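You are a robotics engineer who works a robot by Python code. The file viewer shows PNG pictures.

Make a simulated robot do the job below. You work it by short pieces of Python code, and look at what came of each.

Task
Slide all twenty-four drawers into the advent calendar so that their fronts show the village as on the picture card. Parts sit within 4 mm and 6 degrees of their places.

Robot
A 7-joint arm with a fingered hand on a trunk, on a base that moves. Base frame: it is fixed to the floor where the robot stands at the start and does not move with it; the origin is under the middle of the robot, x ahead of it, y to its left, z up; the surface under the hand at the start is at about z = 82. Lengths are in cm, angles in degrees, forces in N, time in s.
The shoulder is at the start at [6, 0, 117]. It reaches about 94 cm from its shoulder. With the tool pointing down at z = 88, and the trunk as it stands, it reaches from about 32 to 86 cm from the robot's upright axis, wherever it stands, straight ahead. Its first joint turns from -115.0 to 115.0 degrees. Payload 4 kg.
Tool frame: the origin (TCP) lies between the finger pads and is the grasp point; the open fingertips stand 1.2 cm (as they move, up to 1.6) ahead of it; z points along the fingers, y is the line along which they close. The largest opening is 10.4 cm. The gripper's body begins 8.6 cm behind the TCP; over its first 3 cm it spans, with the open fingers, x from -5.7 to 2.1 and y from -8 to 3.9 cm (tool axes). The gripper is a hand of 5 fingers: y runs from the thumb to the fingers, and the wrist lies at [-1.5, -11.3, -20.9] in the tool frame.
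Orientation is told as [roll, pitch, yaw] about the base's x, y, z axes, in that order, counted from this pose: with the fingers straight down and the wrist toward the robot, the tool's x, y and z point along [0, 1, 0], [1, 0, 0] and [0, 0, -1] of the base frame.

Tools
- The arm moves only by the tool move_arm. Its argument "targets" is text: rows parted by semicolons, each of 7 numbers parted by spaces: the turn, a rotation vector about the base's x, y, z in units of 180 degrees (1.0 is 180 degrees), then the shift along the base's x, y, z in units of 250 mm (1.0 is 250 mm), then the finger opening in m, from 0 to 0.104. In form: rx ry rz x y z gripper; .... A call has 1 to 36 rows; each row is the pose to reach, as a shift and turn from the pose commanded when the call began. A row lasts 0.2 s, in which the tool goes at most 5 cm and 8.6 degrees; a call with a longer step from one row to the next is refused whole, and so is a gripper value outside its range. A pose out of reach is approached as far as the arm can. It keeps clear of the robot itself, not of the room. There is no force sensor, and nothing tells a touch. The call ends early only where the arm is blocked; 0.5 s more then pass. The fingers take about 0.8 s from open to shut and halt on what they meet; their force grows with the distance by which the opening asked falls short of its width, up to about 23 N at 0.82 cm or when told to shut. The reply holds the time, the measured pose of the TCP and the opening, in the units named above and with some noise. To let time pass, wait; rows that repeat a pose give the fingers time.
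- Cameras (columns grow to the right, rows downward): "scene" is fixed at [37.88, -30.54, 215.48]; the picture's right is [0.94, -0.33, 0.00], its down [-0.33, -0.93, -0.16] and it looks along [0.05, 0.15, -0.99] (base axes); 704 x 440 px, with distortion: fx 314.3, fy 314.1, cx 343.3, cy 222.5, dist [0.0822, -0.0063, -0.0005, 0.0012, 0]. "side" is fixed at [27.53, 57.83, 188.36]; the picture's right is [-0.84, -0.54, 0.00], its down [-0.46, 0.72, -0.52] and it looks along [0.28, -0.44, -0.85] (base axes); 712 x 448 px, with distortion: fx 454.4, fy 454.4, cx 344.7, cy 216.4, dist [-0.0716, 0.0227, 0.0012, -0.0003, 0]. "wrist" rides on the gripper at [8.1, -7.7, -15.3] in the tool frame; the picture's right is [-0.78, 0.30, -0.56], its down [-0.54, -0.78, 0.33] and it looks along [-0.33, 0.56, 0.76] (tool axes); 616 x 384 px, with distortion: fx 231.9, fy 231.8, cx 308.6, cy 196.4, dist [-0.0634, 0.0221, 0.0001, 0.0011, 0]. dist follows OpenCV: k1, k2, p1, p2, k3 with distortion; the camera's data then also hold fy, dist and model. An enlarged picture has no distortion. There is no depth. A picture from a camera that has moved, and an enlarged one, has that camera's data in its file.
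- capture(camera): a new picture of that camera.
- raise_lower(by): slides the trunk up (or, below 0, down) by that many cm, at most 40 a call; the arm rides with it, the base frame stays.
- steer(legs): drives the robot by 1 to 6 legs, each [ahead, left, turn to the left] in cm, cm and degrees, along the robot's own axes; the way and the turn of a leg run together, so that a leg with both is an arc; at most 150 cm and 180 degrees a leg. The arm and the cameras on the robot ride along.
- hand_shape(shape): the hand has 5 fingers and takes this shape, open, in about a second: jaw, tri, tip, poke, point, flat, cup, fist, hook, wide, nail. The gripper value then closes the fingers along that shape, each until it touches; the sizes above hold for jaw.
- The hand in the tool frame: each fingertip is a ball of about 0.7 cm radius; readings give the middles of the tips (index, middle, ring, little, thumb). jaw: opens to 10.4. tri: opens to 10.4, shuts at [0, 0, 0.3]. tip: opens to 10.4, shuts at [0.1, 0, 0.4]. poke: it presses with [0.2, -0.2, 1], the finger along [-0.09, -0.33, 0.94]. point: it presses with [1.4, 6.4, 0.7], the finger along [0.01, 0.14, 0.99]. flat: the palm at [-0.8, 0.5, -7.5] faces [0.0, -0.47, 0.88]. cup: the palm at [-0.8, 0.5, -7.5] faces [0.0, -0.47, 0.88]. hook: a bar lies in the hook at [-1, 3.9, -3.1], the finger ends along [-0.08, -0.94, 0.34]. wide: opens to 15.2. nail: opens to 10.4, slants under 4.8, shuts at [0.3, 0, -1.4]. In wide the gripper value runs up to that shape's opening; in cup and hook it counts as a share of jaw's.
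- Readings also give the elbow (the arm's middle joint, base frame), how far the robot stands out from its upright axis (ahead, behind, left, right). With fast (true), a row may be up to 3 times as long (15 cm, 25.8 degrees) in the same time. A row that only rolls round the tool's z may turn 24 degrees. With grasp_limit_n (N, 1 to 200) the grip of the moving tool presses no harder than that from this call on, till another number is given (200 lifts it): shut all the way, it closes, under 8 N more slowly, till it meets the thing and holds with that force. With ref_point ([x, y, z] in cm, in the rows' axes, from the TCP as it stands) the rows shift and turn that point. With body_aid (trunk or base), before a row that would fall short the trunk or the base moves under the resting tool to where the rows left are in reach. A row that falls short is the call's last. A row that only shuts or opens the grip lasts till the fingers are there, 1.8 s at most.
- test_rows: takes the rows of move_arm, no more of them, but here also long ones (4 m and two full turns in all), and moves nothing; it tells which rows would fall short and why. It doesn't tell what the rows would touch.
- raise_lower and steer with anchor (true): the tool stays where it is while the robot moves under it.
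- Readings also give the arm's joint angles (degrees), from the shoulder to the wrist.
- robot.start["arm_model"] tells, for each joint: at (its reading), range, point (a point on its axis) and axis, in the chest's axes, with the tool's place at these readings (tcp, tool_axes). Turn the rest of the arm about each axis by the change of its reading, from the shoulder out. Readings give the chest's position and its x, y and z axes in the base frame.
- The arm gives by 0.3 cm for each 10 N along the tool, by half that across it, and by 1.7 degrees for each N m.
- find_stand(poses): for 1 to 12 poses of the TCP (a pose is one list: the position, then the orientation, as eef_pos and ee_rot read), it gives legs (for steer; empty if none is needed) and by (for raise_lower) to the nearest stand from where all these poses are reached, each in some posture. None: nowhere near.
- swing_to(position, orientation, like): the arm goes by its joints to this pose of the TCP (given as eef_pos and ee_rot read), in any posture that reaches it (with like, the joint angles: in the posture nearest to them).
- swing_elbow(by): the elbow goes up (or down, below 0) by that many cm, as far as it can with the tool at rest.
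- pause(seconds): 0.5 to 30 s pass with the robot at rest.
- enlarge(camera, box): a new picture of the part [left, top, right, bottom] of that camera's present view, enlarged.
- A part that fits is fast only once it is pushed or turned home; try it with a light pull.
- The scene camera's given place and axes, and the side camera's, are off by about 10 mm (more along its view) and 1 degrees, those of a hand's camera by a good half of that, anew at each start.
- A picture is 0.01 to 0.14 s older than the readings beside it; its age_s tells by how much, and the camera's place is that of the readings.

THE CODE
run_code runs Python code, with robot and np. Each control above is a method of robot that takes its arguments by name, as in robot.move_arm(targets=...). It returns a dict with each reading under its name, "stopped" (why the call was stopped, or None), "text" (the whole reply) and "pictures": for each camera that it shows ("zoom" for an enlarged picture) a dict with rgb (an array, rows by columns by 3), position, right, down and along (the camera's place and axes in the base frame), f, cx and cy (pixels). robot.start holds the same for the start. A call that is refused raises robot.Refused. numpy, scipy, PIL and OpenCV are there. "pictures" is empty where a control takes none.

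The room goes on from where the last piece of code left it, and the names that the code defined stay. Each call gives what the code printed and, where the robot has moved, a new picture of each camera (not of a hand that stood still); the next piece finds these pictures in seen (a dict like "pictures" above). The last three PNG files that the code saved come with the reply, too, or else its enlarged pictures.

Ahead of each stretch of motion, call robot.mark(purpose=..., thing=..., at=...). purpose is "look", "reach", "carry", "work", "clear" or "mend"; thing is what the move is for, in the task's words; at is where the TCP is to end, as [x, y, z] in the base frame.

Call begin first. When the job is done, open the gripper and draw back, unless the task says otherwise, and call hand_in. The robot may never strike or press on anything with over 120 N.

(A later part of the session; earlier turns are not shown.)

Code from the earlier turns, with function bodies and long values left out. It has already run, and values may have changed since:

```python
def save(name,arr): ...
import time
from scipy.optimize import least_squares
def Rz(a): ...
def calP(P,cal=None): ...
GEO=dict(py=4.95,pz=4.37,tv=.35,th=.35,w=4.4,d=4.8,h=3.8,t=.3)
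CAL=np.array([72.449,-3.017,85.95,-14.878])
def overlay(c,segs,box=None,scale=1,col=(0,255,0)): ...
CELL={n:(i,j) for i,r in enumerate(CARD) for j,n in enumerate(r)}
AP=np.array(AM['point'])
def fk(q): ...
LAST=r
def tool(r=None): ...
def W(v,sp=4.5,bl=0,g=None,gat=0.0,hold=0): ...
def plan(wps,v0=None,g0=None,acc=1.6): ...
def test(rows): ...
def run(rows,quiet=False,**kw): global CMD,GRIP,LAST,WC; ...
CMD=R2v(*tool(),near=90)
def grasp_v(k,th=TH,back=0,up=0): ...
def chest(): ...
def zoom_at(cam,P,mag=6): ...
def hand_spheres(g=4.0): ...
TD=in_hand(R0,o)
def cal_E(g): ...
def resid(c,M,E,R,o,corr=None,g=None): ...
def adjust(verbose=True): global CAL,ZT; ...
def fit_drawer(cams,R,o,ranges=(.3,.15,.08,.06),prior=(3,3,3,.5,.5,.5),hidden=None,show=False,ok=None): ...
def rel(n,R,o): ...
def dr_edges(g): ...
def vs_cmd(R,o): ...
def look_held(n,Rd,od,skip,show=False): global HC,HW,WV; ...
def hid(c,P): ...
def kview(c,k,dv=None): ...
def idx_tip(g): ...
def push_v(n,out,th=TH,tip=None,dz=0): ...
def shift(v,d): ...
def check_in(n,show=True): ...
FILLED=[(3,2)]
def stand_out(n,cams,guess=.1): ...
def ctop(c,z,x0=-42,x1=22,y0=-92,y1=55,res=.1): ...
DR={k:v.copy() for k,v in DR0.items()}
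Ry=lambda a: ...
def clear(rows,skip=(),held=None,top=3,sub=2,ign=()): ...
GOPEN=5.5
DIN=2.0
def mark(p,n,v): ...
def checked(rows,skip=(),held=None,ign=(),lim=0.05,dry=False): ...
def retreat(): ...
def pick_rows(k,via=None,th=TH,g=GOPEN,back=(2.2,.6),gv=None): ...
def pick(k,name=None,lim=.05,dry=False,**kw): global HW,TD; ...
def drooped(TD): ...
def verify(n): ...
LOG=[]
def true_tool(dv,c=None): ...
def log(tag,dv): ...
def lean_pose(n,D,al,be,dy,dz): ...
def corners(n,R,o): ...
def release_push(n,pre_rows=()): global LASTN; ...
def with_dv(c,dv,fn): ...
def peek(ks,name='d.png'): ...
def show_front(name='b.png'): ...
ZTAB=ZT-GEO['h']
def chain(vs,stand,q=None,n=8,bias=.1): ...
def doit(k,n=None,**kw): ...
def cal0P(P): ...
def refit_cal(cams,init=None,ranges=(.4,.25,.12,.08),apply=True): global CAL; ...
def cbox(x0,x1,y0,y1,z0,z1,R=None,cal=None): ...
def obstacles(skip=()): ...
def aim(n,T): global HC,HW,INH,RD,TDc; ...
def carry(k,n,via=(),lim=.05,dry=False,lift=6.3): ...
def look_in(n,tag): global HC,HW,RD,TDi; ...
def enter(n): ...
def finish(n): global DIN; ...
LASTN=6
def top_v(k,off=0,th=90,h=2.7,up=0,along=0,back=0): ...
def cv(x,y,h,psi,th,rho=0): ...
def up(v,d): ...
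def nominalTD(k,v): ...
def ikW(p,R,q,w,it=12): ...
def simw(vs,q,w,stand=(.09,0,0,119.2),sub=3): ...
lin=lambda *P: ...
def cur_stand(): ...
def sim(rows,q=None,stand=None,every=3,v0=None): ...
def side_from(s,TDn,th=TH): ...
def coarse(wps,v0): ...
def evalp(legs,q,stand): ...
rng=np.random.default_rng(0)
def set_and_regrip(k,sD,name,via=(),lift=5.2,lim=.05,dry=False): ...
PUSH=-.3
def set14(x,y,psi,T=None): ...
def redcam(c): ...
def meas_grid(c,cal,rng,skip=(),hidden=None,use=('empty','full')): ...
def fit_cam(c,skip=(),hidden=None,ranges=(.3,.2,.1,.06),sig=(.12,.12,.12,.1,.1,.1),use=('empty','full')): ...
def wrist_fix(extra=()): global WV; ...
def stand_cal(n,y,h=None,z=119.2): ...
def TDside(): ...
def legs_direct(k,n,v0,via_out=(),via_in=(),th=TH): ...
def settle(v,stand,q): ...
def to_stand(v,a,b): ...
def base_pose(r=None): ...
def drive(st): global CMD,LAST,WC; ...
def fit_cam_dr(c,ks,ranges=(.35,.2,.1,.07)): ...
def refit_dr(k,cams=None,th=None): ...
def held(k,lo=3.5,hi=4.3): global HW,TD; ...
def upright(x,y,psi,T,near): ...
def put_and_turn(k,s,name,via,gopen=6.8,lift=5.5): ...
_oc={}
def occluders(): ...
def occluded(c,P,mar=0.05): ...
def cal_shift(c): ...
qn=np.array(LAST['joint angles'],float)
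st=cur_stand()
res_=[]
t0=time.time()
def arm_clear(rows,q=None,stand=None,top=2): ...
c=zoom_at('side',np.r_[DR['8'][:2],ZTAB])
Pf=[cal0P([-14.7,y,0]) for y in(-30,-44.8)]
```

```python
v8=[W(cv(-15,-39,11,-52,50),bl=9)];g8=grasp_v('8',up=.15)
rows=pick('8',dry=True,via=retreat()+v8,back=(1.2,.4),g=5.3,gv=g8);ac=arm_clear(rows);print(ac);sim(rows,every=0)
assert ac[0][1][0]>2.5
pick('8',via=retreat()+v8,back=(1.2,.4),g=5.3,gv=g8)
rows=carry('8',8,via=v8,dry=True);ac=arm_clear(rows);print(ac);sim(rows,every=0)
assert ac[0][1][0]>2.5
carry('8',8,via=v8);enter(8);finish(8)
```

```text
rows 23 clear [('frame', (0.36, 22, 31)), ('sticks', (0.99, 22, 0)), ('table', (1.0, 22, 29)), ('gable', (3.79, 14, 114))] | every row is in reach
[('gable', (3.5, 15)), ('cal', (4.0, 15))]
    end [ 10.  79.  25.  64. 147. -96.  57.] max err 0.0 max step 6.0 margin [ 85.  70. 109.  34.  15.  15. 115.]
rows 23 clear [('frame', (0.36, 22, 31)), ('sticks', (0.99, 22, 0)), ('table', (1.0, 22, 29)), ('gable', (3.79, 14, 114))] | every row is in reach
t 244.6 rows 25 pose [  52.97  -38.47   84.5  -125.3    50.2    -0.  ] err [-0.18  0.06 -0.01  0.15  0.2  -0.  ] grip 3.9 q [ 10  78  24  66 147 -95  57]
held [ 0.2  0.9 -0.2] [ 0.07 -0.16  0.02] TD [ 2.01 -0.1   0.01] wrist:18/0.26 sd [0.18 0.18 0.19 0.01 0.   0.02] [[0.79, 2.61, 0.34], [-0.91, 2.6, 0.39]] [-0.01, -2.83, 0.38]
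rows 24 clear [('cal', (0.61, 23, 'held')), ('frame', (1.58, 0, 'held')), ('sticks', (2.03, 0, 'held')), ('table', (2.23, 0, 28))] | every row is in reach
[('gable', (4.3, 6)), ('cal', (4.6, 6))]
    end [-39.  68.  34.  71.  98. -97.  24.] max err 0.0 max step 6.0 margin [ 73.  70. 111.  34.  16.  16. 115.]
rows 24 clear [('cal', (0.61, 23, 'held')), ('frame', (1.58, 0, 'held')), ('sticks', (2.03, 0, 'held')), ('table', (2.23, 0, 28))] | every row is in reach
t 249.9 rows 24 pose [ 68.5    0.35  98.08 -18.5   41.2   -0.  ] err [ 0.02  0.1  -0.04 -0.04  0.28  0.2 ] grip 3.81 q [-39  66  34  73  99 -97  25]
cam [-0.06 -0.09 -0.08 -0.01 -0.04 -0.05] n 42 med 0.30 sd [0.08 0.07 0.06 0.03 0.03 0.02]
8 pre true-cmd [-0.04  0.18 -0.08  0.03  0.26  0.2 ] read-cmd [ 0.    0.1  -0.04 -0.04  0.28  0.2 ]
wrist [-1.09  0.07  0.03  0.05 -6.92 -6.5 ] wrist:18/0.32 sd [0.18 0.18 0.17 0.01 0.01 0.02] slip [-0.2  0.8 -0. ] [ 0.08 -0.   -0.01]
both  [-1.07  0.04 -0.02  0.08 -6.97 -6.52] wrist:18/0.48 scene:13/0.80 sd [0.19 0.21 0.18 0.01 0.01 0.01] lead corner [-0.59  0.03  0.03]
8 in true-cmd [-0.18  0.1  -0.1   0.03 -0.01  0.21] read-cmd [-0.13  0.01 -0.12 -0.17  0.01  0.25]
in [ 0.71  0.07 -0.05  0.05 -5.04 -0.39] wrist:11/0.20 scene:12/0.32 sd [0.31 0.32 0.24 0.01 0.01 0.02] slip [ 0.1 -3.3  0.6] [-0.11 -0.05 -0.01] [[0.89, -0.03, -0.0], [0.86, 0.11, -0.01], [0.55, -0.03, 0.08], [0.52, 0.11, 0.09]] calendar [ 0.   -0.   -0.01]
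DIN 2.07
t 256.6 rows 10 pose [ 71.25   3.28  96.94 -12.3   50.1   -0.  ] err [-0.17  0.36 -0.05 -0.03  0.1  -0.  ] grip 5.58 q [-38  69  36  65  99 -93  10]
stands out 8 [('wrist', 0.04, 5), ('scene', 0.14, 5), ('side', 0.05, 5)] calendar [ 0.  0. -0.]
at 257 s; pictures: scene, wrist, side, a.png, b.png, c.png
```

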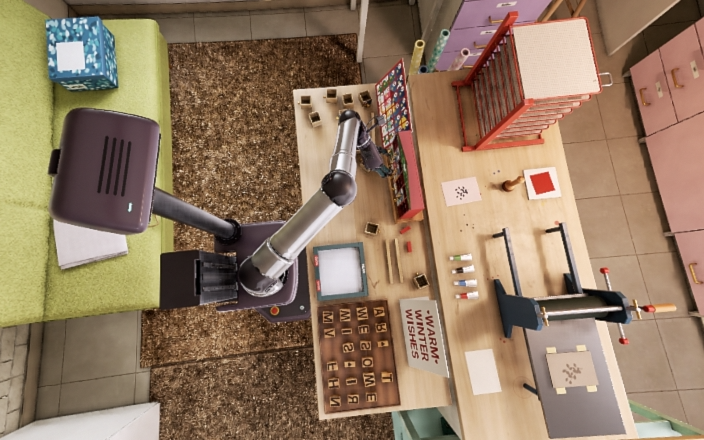

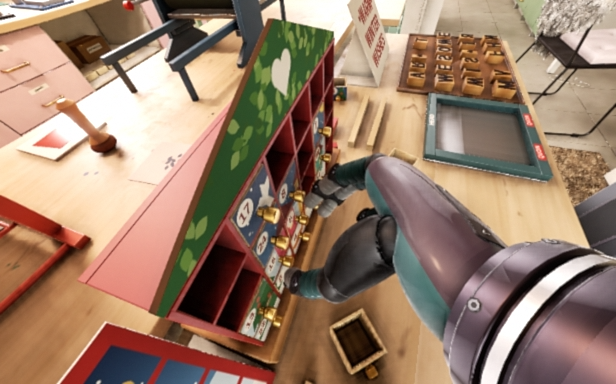

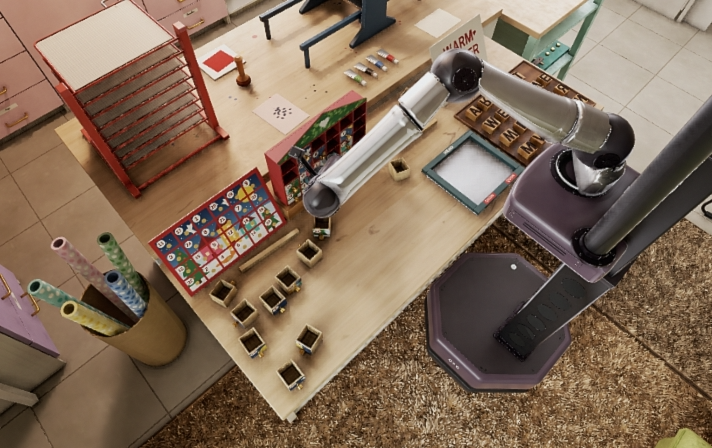

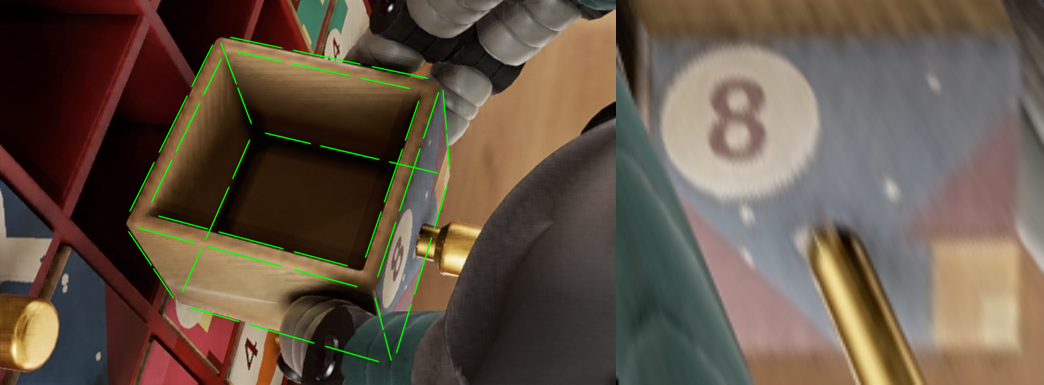

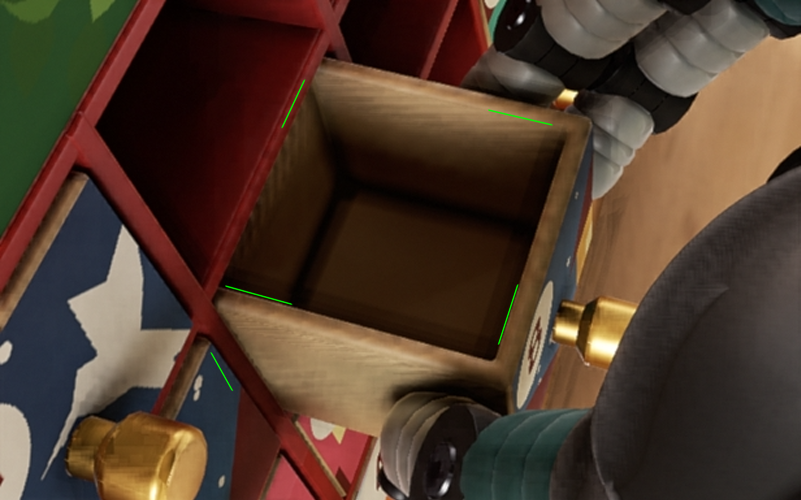

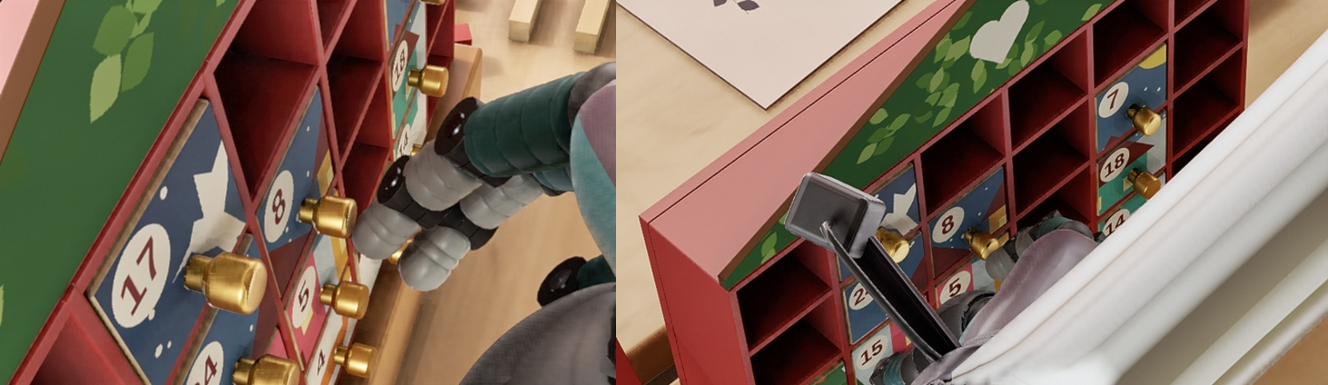

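```python
def release_push(n,pre_rows=()):
    global LASTN
    vin=pre_rows[-1][0] if len(pre_rows) else CMD.copy();out=GEO['d']-DIN
    run(list(pre_rows)+[(vin,GOPEN)],quiet=True)
    e=np.mean([l[2][:3] for l in LOG[-2:]],0);pv=lambda *a,**k:shift(push_v(n,*a,**k),[0,-.6*e[1],-.6*e[2]])
    mark('work',n,pv(PUSH))
    p0=pv(out+1.2,dz=-.2);b=shift(vin,[-5.2,0,-.3]);b[3:]=(vin[3:]+p0[3:])/2
    rows=plan([W(b,sp=2.2,bl=1.8),W(p0,sp=1.5,bl=.7),W(pv(out+.3,dz=-.2),sp=.9,bl=.2),W(pv(PUSH),sp=.9)])
    run(rows);FILLED.append(CELL[n]);LASTN=n
    return verify(n)
for v3 in([W(cv(-12,-38,12,-35,50),bl=9)],[W(cv(-10,-41,12,-35,50),bl=6)],[W(cv(-9,-42,12,-28,50),bl=5)]):
    rows=pick('3',dry=True,via=retreat()+v3,back=(.8,.4));print(arm_clear(rows));q=sim(rows,every=0)
```

```text
rows 21 clear [('gable', (0.74, 13, 114)), ('table', (0.85, 20, 29)), ('sticks', (1.26, 20, 31)), ('cal', (1.55, 13, 114))] | every row is in reach
[('gable', (0.9, 14)), ('cal', (1.5, 15))]
    end [  -3.   90.   22.   35.  122. -101.   20.] max err 0.0 max step 15.0 margin [ 73.  65. 109.  30.  41.  12. 131.]
rows 22 clear [('table', (0.85, 21, 29)), ('sticks', (1.26, 21, 31)), ('gable', (1.75, 14, 114)), ('cal', (2.39, 15, 114))] | every row is in reach
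[('gable', (1.7, 15)), ('cal', (2.2, 16))]
    end [  -3.   90.   22.   35.  122. -101.   20.] max err 0.0 max step 14.0 margin [ 73.  65. 110.  30.  41.  12. 133.]
rows 23 clear [('table', (0.85, 22, 29)), ('sticks', (1.26, 22, 31)), ('gable', (2.05, 15, 114)), ('cal', (2.52, 16, 114))] | every row is in reach
[('gable', (1.9, 16)), ('cal', (2.3, 17))]
    end [  -3.   90.   22.   35.  122. -101.   20.] max err 0.0 max step 14.0 margin [ 73.  64. 110.  27.  41.  12. 134.]
at 257 s; pictures: scene, wrist, side
```

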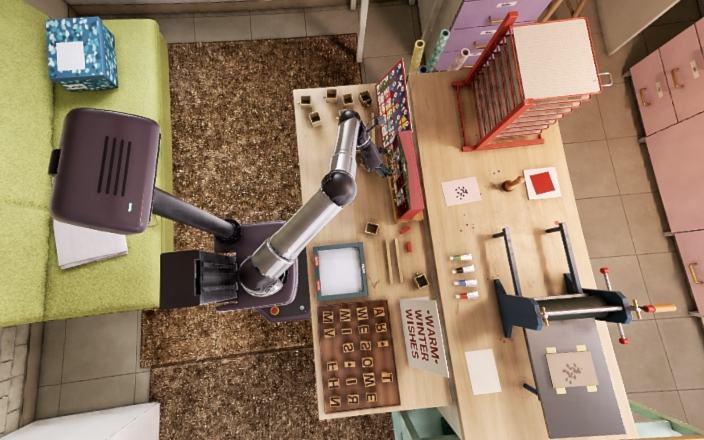

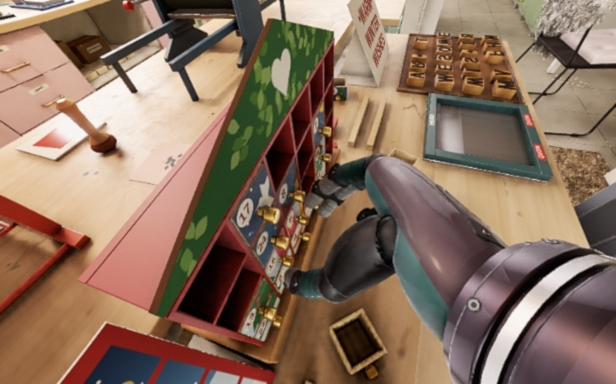

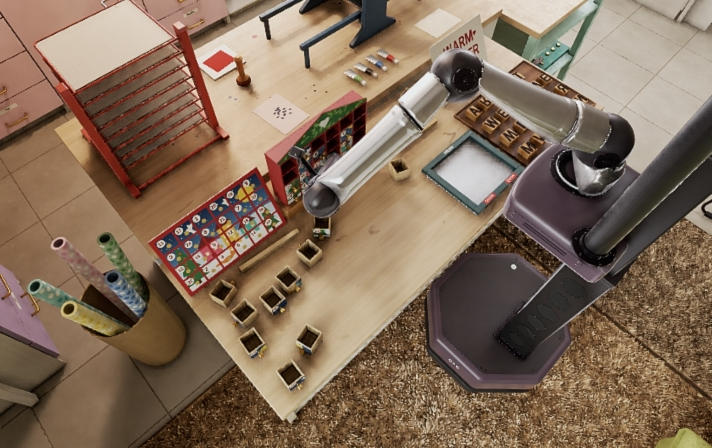

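```python
v3=[W(cv(-12,-39,12,-32,62),bl=7),W(cv(2,-40.5,11,-64,68),bl=5)]
rows=pick('3',dry=True,via=retreat()+v3,back=(.3,.3));ac=arm_clear(rows);print(ac);q=sim(rows,every=0);print(clear(rows,['3'],top=7))
assert ac[0][1][0]>3
pick('3',via=retreat()+v3,back=(.3,.3))
rows=carry('3',3,via=v3[::-1],dry=True);ac=arm_clear(rows);print(ac);q=sim(rows,every=0);print(clear(rows,['3'],TD,top=7))
```

```text
rows 23 clear [('table', (0.85, 22, 29)), ('sticks', (1.26, 22, 31)), ('reds', (3.74, 22, 65)), ('sign', (4.26, 15, 16))] | every row is in reach
[('cal', (4.1, 21)), ('gable', (5.2, 23))]
    end [  -3.   90.   21.   35.  123. -101.   20.] max err 0.0 max step 12.0 margin [ 73.  63. 109.  30.  40.  12. 145.]
[('table', (0.85, 23, 29)), ('k8', (0.93, 0, 16)), ('sticks', (1.26, 23, 31)), ('k24', (2.1, 0, 0)), ('cal', (2.33, 0, 16)), ('k5', (3.31, 0, 29)), ('k15', (3.62, 0, 0))]
rows 23 clear [('table', (0.85, 22, 29)), ('sticks', (1.26, 22, 31)), ('reds', (3.74, 22, 65)), ('sign', (4.26, 15, 16))] | every row is in reach
t 262.9 rows 25 pose [ 68.85 -43.1   84.59 -86.8   50.1    0.  ] err [-0.13 -0.02  0.23  0.09  0.1   0.  ] grip 3.85 q [  -2   88   22   38  122 -100   22]
held [ 0.1  0.3 -0.9] [ 0.03 -0.09 -0.06] TD [ 1.92 -0.13 -0.04] wrist:17/0.58 sd [0.2  0.27 0.2  0.01 0.01 0.03] [[0.79, 2.52, 0.41], [-0.91, 2.57, 0.47]] [0.04, -2.87, 0.27]
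rows 24 clear [('cal', (0.61, 23, 'held')), ('table', (2.12, 0, 28)), ('k24', (2.16, 23, 'held')), ('k17', (2.48, 23, 'held'))] | every row is in reach
[('cal', (4.3, 0)), ('gable', (5.3, 0))]
    end [ -51.   78.   33.   43.   98. -103.   11.] max err 0.0 max step 12.0 margin [ 61.  63. 109.  30.  41.  11. 140.]
[('cal', (0.61, 23, 'held')), ('table', (2.12, 0, 28)), ('k24', (2.16, 23, 'held')), ('k17', (2.48, 23, 'held')), ('sticks', (2.6, 0, 30)), ('sign', (2.62, 5, 'held')), ('k13', (2.75, 23, 'held'))]
at 263 s; pictures: scene, wrist, side, a.png
```

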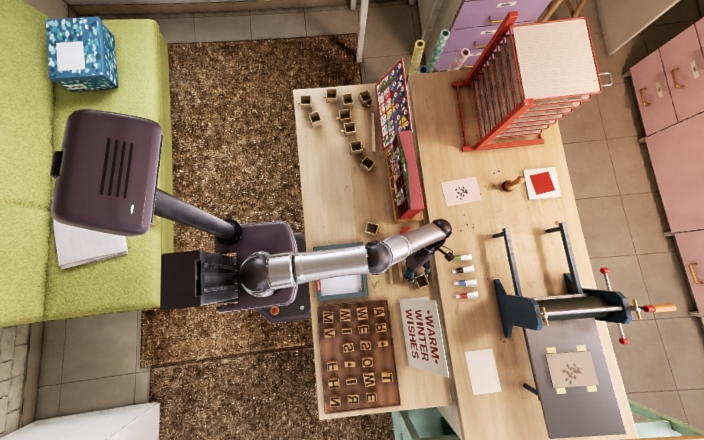

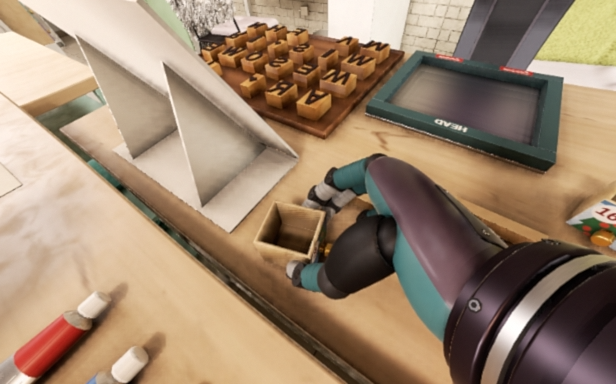

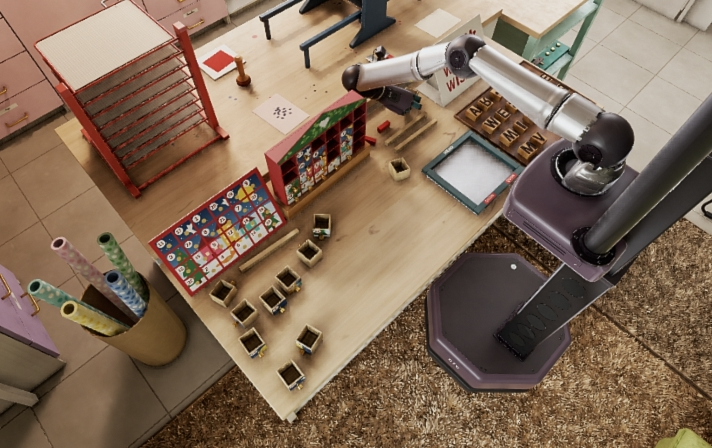

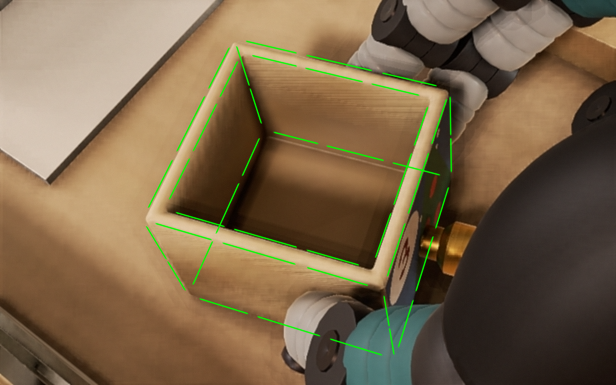

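```python
print(robot.test_rows.__doc__ if False else '')
carry('3',3,via=v3[::-1]);print(test([(push_v(3,2),0),(push_v(3,-.6),0)]).split('\n')[0]);enter(3);finish(3)
```

```text
rows 24 clear [('cal', (0.61, 23, 'held')), ('table', (2.12, 0, 28)), ('k24', (2.16, 23, 'held')), ('k17', (2.48, 23, 'held'))] | every row is in reach
t 268.3 rows 24 pose [ 70.5    9.9   97.97 -18.1   41.7   -0.3 ] err [-0.13  0.12 -0.2  -0.21  0.1   0.01] grip 3.78 q [ -51   77   33   46   99 -102   13]
cam [-0.04 -0.01 -0.02 -0.03 -0.1   0.05] n 48 med 0.44 sd [0.08 0.06 0.06 0.03 0.04 0.04]
3 pre true-cmd [-0.14  0.08 -0.26 -0.09  0.25  0.01] read-cmd [-0.15  0.09 -0.2  -0.21  0.1   0.01]
wrist [-1.17  0.01 -0.09  1.01 -6.36 -6.95] wrist:18/0.35 sd [0.18 0.16 0.17 0.01 0.01 0.02] slip [ 1.   1.4 -0.4] [0.12 0.03 0.07]
both  [-1.16  0.01 -0.1   1.   -6.35 -6.96] wrist:18/0.33 scene:13/0.61 sd [0.17 0.16 0.16 0.01 0.01 0.01] lead corner [-0.69  0.04 -0.02]
every row is in reach
3 in true-cmd [ 0.   -0.03 -0.11  0.13  0.09  0.2 ] read-cmd [ 0.02 -0.02  0.01  0.14  0.02  0.2 ]
in [ 0.89  0.05 -0.03 -0.13 -3.32  0.01] wrist:10/0.20 scene:10/0.36 sd [0.3  0.18 0.22 0.01 0.01 0.02] slip [-0.3 -1.7  0.8] [-0.11 -0.01  0.  ] [[1.01, -0.01, 0.0], [1.01, 0.09, 0.01], [0.78, -0.02, 0.07], [0.78, 0.1, 0.06]] calendar [ 0.01 -0.01 -0.04]
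DIN 1.96
t 275.0 rows 10 pose [ 73.36  13.04  97.21 -12.5   49.8    0.  ] err [-0.14  0.54  0.11 -0.23 -0.2   0.  ] grip 5.54 q [ -52   82   35   32   98 -100   -4]
stands out 3 [('wrist', 0.01, 5), ('scene', -0.08, 5), ('side', -0.0, 5)] calendar [ 0.01 -0.01 -0.02]
at 275 s; pictures: scene, wrist, side, a.png, b.png, c.png
```

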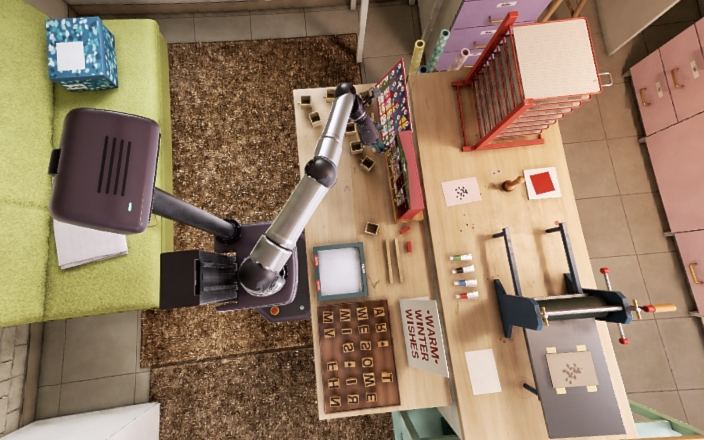

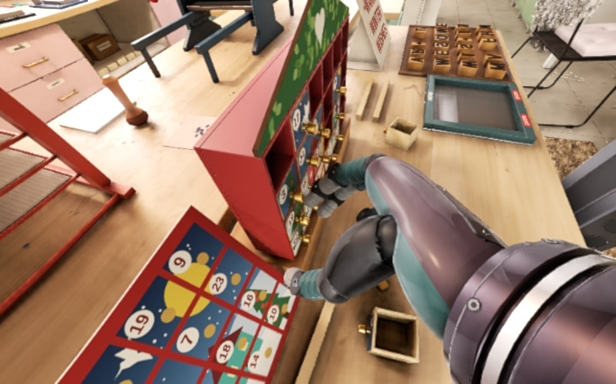

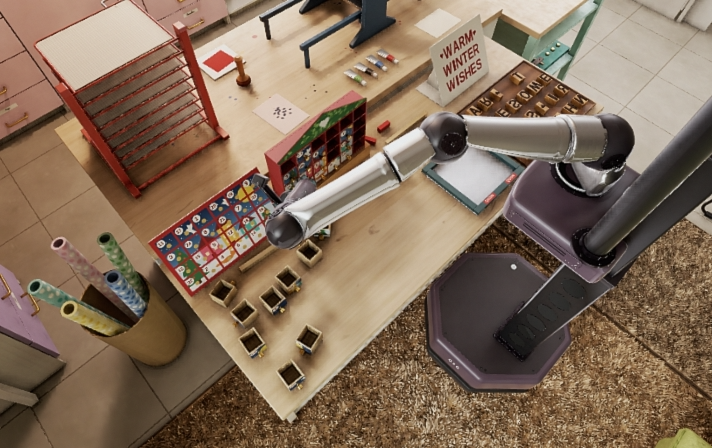

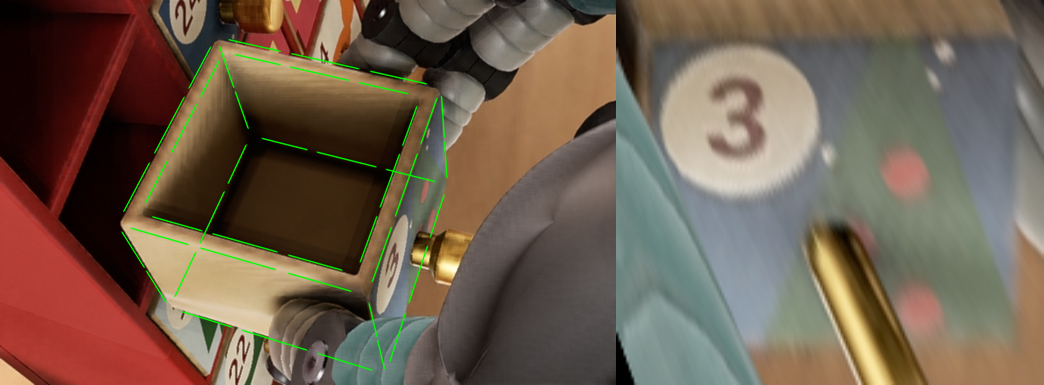

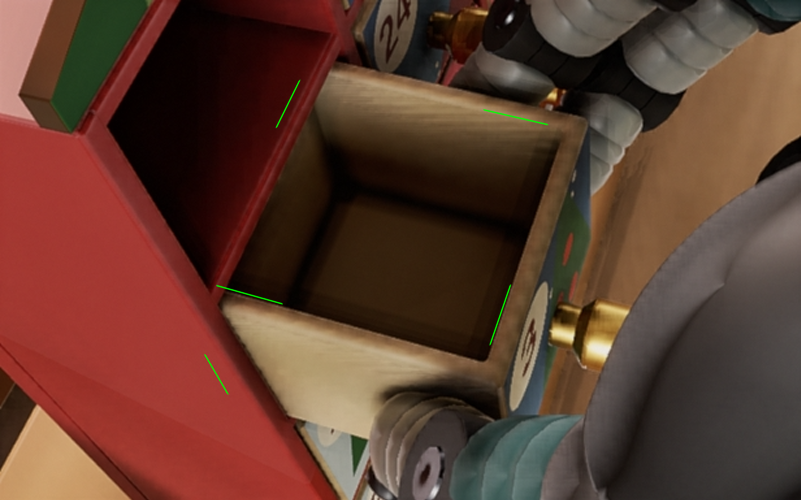

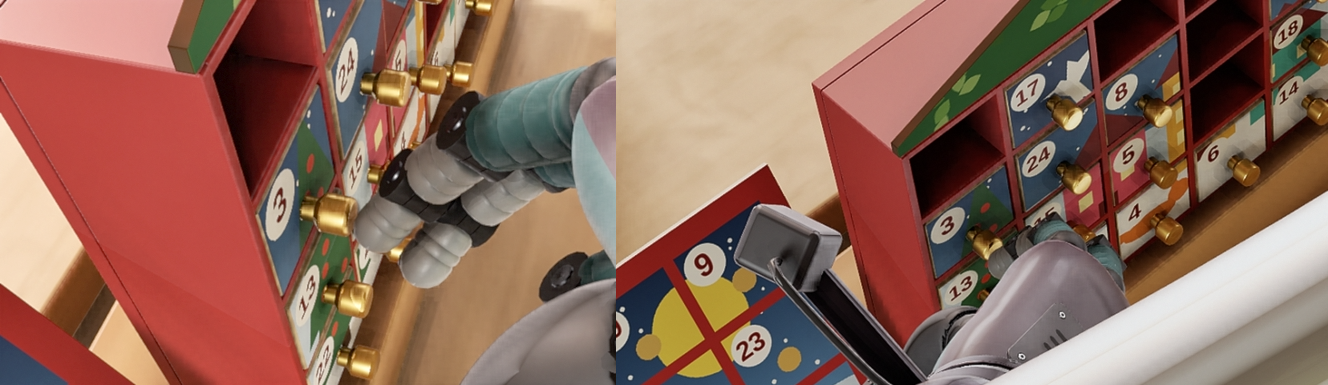

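```python
import inspect
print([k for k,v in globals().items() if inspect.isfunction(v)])
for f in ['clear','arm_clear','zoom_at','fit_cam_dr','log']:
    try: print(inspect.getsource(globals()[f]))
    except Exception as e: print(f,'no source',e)
from PIL import Image
for c in ['scene','side']:
    r=robot.capture(camera=c);Image.fromarray(r['pictures'][c]['rgb']).resize((1408,880)).save(c+'.png')
```

```text
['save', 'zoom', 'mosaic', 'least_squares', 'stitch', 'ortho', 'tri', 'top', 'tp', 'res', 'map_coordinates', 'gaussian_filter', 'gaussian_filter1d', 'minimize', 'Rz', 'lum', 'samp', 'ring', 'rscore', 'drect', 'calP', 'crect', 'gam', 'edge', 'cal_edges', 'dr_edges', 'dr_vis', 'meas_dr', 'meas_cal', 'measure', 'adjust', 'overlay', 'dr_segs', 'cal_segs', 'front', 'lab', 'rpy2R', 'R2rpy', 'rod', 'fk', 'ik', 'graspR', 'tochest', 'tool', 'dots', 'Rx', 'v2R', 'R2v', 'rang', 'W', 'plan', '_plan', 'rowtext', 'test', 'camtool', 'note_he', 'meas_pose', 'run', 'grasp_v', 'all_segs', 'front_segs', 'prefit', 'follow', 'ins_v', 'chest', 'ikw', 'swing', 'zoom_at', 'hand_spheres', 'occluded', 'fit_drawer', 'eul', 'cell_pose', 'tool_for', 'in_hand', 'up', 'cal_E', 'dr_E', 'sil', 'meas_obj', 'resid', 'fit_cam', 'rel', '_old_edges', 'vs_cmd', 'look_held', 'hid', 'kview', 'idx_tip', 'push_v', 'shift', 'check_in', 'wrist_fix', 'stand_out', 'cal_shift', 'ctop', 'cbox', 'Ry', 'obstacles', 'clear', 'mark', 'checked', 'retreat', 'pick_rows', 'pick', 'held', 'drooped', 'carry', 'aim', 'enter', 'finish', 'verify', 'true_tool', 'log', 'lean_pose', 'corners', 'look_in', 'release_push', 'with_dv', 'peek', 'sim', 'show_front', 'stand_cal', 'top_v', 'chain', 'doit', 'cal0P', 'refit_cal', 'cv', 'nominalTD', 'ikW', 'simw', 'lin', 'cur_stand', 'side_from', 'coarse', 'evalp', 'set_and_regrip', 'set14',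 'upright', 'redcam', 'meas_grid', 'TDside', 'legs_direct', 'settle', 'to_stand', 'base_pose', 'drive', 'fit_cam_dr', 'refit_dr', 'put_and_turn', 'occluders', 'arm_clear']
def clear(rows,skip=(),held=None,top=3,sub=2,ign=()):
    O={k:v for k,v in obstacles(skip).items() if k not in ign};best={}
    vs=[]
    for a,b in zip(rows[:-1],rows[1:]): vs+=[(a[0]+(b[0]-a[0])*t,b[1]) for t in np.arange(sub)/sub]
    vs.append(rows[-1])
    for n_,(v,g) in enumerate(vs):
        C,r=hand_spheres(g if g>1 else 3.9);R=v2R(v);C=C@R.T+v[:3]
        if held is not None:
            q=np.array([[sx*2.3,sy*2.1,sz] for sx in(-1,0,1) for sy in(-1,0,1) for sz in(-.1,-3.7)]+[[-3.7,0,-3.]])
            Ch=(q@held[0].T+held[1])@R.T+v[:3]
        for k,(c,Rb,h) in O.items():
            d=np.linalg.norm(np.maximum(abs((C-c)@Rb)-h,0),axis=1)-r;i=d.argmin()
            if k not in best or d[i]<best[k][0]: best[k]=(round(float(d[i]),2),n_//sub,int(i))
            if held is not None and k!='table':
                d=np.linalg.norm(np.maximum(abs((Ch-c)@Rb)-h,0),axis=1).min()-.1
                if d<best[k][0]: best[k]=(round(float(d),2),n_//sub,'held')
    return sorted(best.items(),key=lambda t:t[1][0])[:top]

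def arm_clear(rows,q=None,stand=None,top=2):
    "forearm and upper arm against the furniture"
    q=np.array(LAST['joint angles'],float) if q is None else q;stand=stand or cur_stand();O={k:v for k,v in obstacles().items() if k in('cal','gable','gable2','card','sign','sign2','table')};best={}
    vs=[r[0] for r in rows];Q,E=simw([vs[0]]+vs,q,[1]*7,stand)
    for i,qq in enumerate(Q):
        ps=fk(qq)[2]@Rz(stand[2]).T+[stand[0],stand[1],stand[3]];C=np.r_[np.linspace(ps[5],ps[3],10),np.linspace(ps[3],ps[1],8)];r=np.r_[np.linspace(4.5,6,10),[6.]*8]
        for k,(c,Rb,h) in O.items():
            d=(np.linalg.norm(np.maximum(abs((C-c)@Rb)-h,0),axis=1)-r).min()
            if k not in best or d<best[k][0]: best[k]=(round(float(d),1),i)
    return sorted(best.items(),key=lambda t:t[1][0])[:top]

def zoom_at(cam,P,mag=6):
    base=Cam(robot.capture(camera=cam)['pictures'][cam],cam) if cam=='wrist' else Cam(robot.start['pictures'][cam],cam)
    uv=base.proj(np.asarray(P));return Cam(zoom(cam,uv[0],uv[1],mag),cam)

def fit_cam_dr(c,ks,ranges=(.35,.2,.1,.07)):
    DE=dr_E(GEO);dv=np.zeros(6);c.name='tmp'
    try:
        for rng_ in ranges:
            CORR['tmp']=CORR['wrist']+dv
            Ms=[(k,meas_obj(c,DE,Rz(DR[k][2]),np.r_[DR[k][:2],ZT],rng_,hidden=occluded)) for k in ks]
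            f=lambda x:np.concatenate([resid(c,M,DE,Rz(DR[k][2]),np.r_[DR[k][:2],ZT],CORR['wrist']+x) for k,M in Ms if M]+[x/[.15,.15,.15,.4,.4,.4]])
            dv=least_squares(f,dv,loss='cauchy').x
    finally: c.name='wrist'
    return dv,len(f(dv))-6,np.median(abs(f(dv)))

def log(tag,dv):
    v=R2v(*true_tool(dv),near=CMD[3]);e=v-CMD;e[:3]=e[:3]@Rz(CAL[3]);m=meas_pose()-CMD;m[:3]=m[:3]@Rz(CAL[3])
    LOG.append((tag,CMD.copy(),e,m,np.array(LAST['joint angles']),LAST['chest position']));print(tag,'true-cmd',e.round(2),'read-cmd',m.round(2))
at 275 s; pictures: scene.png, side.png
```

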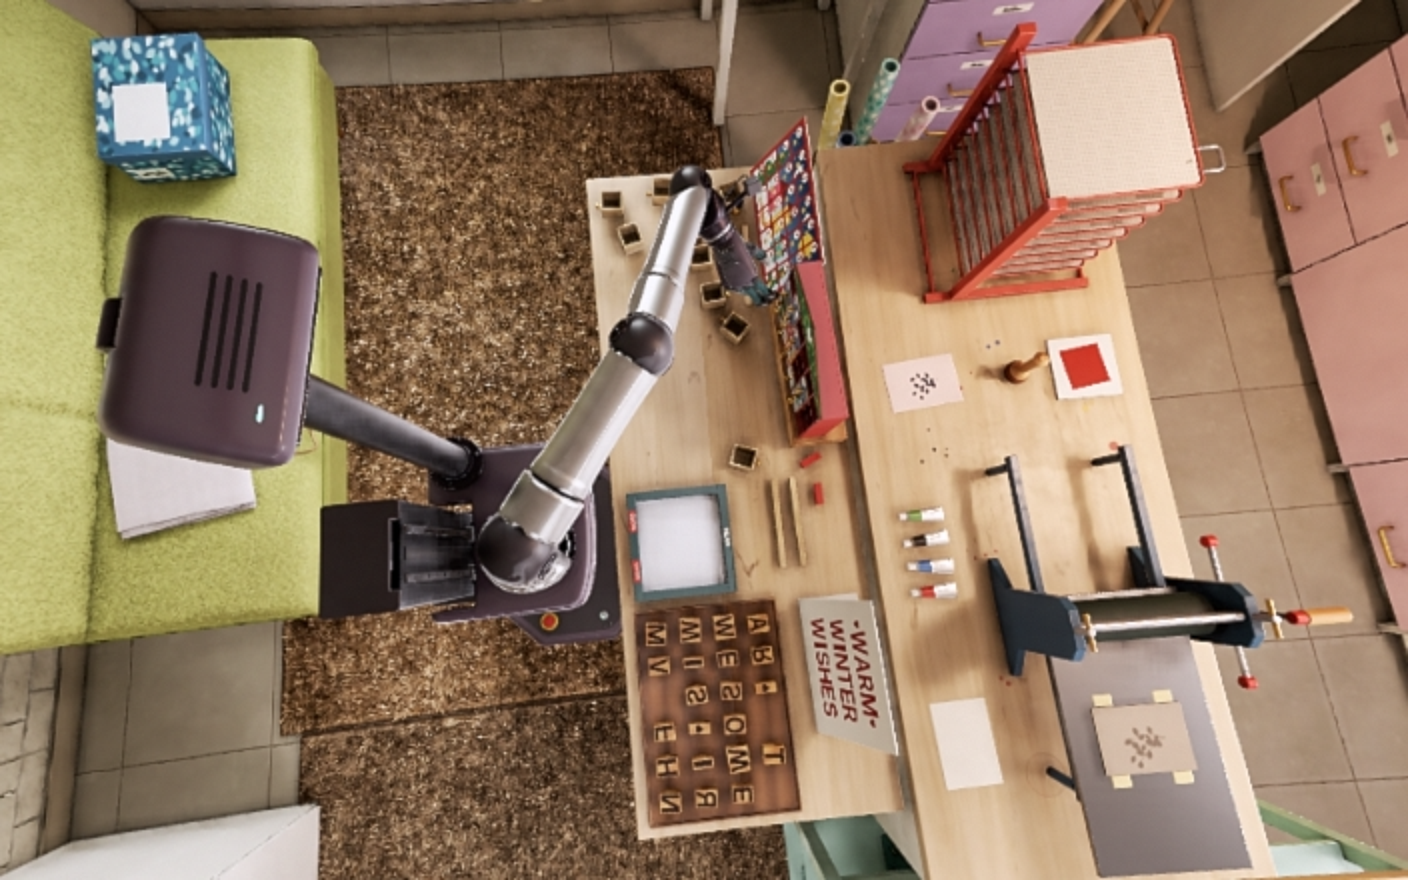

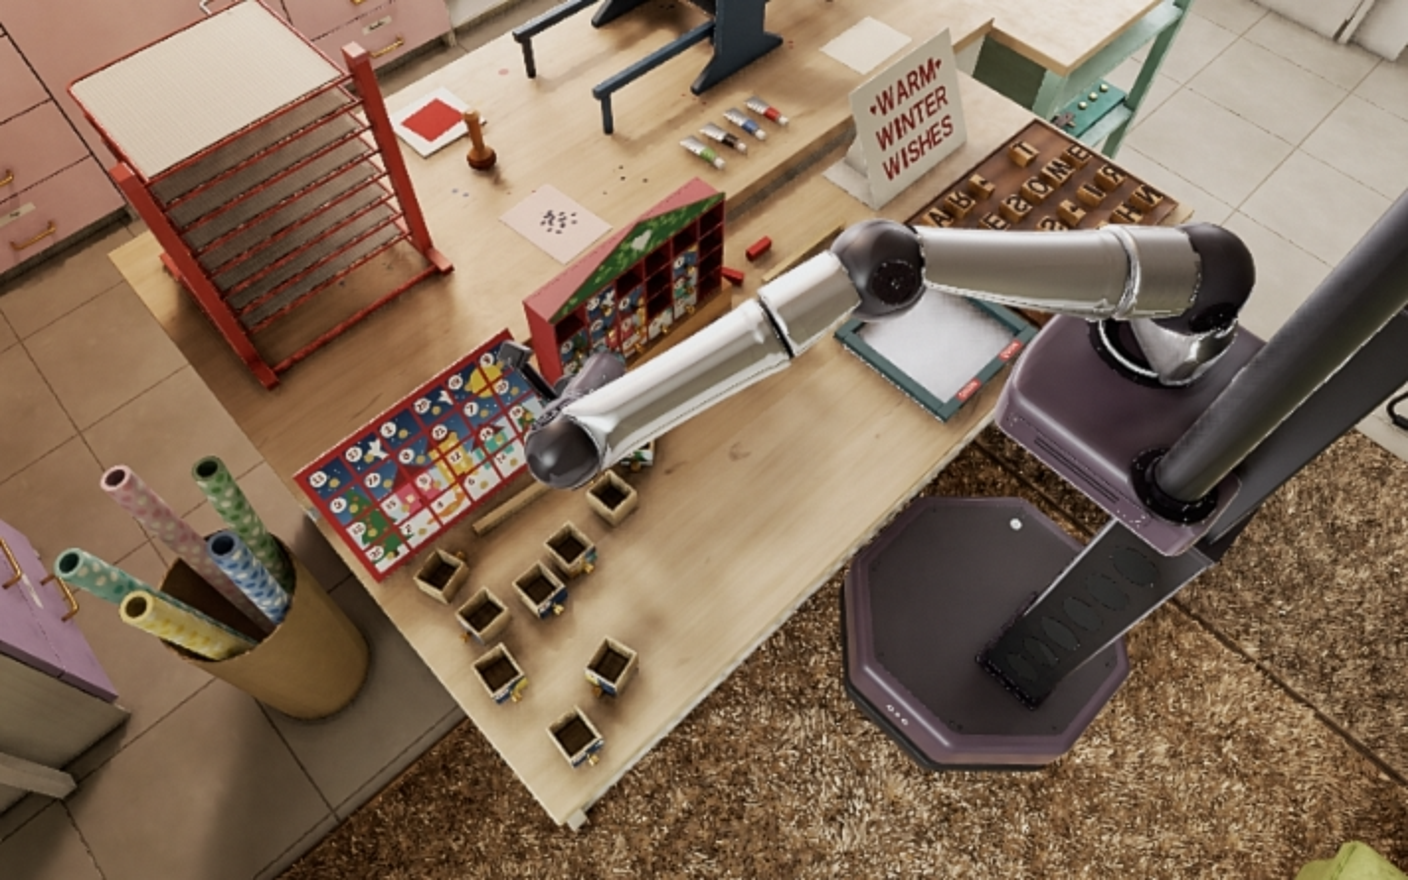

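```python
v=[W(cv(-19,-11,10,80,38),bl=12)]
rows=pick('E',name=16,via=retreat()+v,dry=True);q=sim(rows,every=3);print(arm_clear(rows))
print(evalp(legs_direct('E',16,CMD,v,v),np.array(LAST['joint angles'],float),cur_stand()))
```

```text
rows 26 clear [('table', (0.85, 25, 29)), ('plinth', (1.04, 25, 54)), ('cal', (2.53, 21, 54)), ('reds', (2.7, 25, 63))] | every row is in reach
    0 [ 72.  13.  97. -12.  50.   0.] [ -53.   82.   35.   32.   99. -100.   -3.] 0.0
    3 [66. 10. 96.  4. 48.  0.] [-44.  66.  36.  75.  93. -88.  13.] 0.0
    6 [61.  4. 95. 27. 45.  0.] [-36.  55.  33. 108.  72. -72.  26.] 0.0
    9 [57. -2. 94. 49. 42.  0.] [-25.  52.  25. 130.  32. -66.  42.] 0.0
    12 [53. -7. 92. 72. 40.  0.] [ -8.  54.  12. 137. -19. -65.  49.] 0.0
    15 [ 53. -12.  92.  96.  41.   0.] [  3.  52.   4. 126. -66. -55.  63.] 0.0
    18 [ 57. -15.  92. 118.  45.   0.] [   2.   54.   -1.  105. -101.  -59.   83.] 0.0
    21 [ 60. -19.  92. 141.  49.   0.] [  -2.   61.   -6.   84. -122.  -73.   90.] 0.0
    24 [ 59. -19.  87. 146.  50.   0.] [  -2.   68.   -5.   79. -123.  -72.   85.] 0.0
    26 [ 59. -18.  84. 146.  50.   0.] [  -2.   71.   -5.   78. -123.  -70.   84.] 0.0
[('sign', (10.3, 26)), ('sign2', (10.4, 25))]
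(np.float64(614.5884117802233), np.float64(0.028052178598414555), np.float64(11.9451981662896), np.float64(15.456453143258878), [array([  -1.,   71.,   -3.,   78., -124.,  -69.,   84.]), array([-15.,  68.,  44.,  96.,  83., -96.,  35.]), array([-15.,  69.,  46.,  91.,  83., -91.,  22.])])
at 275 s; pictures: scene, wrist, side
```

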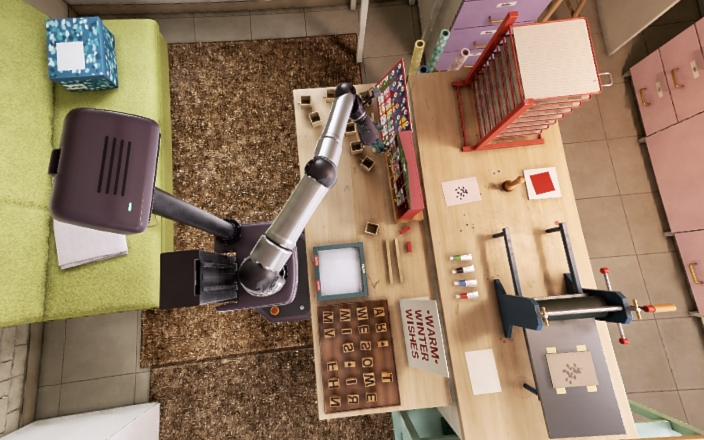

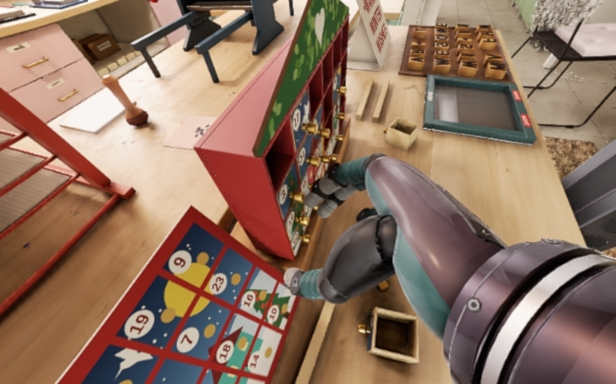

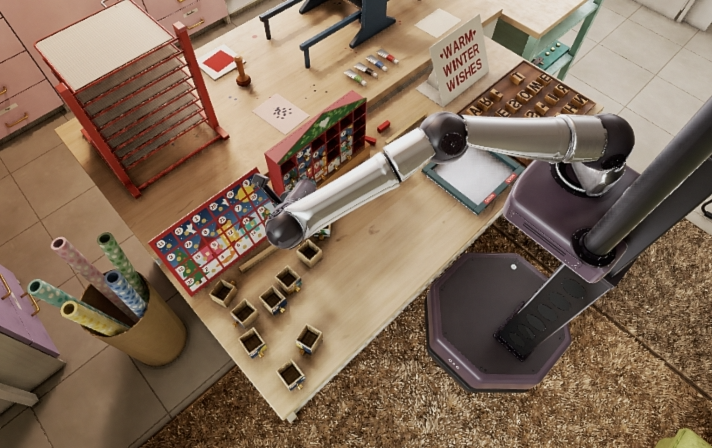

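```python
pick('E',name=16,via=retreat()+v);show_front()
rows=carry('E',16,via=v,dry=True);sim(rows,every=0);print(arm_clear(rows))
```

```text
rows 26 clear [('table', (0.85, 25, 29)), ('plinth', (1.04, 25, 54)), ('cal', (2.53, 21, 54)), ('reds', (2.7, 25, 63))] | every row is in reach
t 282.0 rows 28 pose [ 58.94 -18.33  84.3  145.7   49.9   -0.  ] err [-0.14  0.14 -0.06  0.11 -0.1  -0.  ] grip 3.92 q [   0   71   -2   80 -126  -68   84]
held [ 0.2  0.7 -0.7] [0.11 0.03 0.06] TD [ 1.89 -0.1  -0.22] wrist:18/0.41 sd [0.19 0.17 0.17 0.01 0.01 0.02] [[0.96, 2.56, 0.39], [-0.81, 2.68, 0.36]] [0.03, -2.85, 0.18]
rows 27 clear [('cal', (0.61, 26, 'held')), ('plinth', (1.61, 0, 51)), ('table', (2.07, 0, 28)), ('k18', (2.27, 25, 'held'))] | every row is in reach
    end [-14.  70.  46.  97.  80. -98.  36.] max err 0.0 max step 14.0 margin [ 98.  72. 100.  12.  38.  16.  84.]
[('sign', (10.5, 0)), ('sign2', (10.6, 0))]
at 282 s; pictures: scene, wrist, side, a.png, b.png
```

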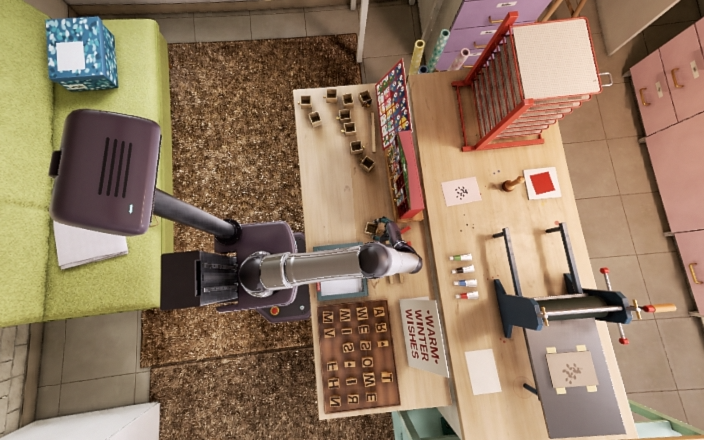

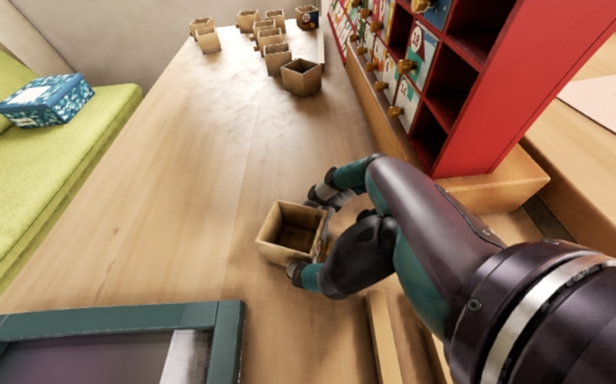

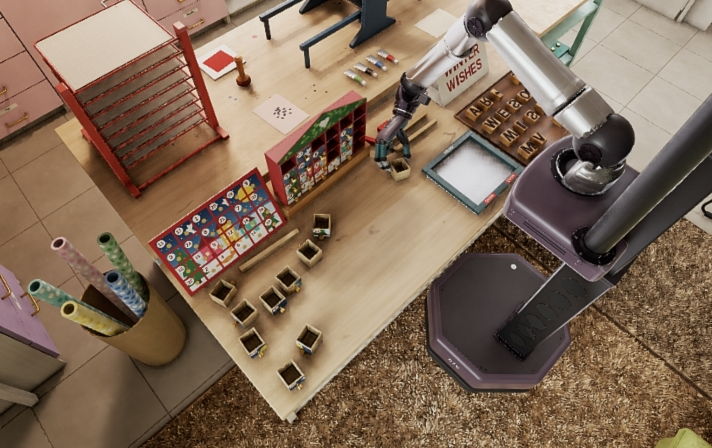

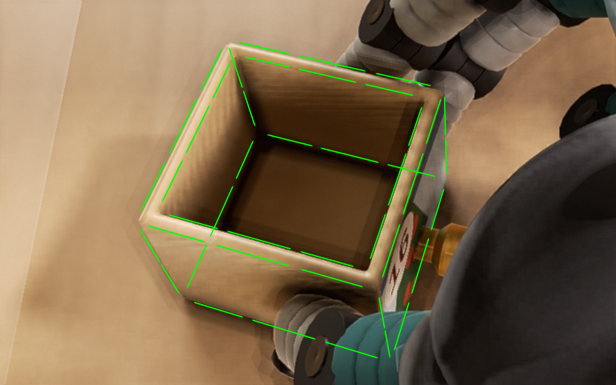

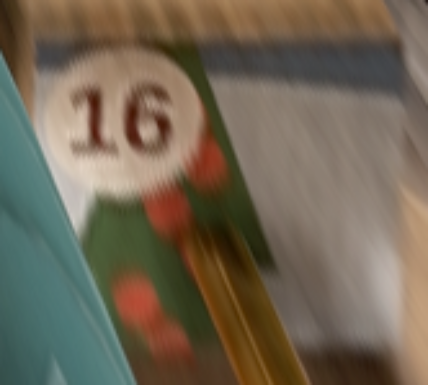

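```python
carry('E',16,via=v);enter(16);finish(16)
```

```text
rows 27 clear [('cal', (0.61, 26, 'held')), ('plinth', (1.61, 0, 51)), ('table', (2.07, 0, 28)), ('k18', (2.27, 25, 'held'))] | every row is in reach
t 287.9 rows 27 pose [ 65.61 -14.09  93.68 -17.9   41.2   -0.2 ] err [ 0.03  0.15 -0.07  0.07  0.3   0.07] grip 3.78 q [-15  67  43  98  82 -95  37]
cam [-0.08  0.    0.    0.02  0.02 -0.07] n 23 med 0.42 sd [0.08 0.09 0.07 0.03 0.03 0.02]
16 pre true-cmd [-0.09  0.11 -0.06  0.1   0.27  0.05] read-cmd [-0.    0.16 -0.07  0.07  0.3   0.07]
wrist [-1.16  0.1   0.04  0.07 -7.38 -5.57] wrist:18/0.38 sd [0.18 0.17 0.16 0.01 0.01 0.02] slip [0.1 0.4 0.8] [ 0.02  0.04 -0.03]
both  [-1.15  0.09  0.01  0.05 -7.38 -5.51] wrist:17/0.19 scene:13/0.34 sd [0.17 0.18 0.15 0.01 0.01 0.01] lead corner [-0.69 -0.01  0.06]
16 in true-cmd [-0.2   0.08 -0.04  0.1   0.13 -0.11] read-cmd [-0.28 -0.08  0.01  0.04  0.11 -0.27]
in [ 0.69  0.05 -0.12  0.03 -1.8  -0.94] wrist:10/0.41 scene:11/0.37 sd [0.31 0.21 0.25 0.01 0.01 0.02] slip [ 0.2 -0.2  0.1] [-0.03 -0.07  0.01] [[0.79, -0.01, -0.08], [0.72, 0.1, -0.08], [0.67, -0.01, 0.15], [0.6, 0.1, 0.15]] calendar [-0.    0.    0.04]
DIN 1.8
t 294.1 rows 11 pose [ 68.22 -11.48  92.59 -12.6   50.3   -0.  ] err [-0.06  0.05 -0.12 -0.33  0.3  -0.  ] grip 5.52 q [-15  68  45  92  84 -90  22]
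stands out 16 [('wrist', 0.05, 5), ('scene', -0.04, 5), ('side', -0.06, 3)] calendar [ 0.01  0.01 -0.01]
at 294 s; pictures: scene, wrist, side, a.png, b.png, c.png
```

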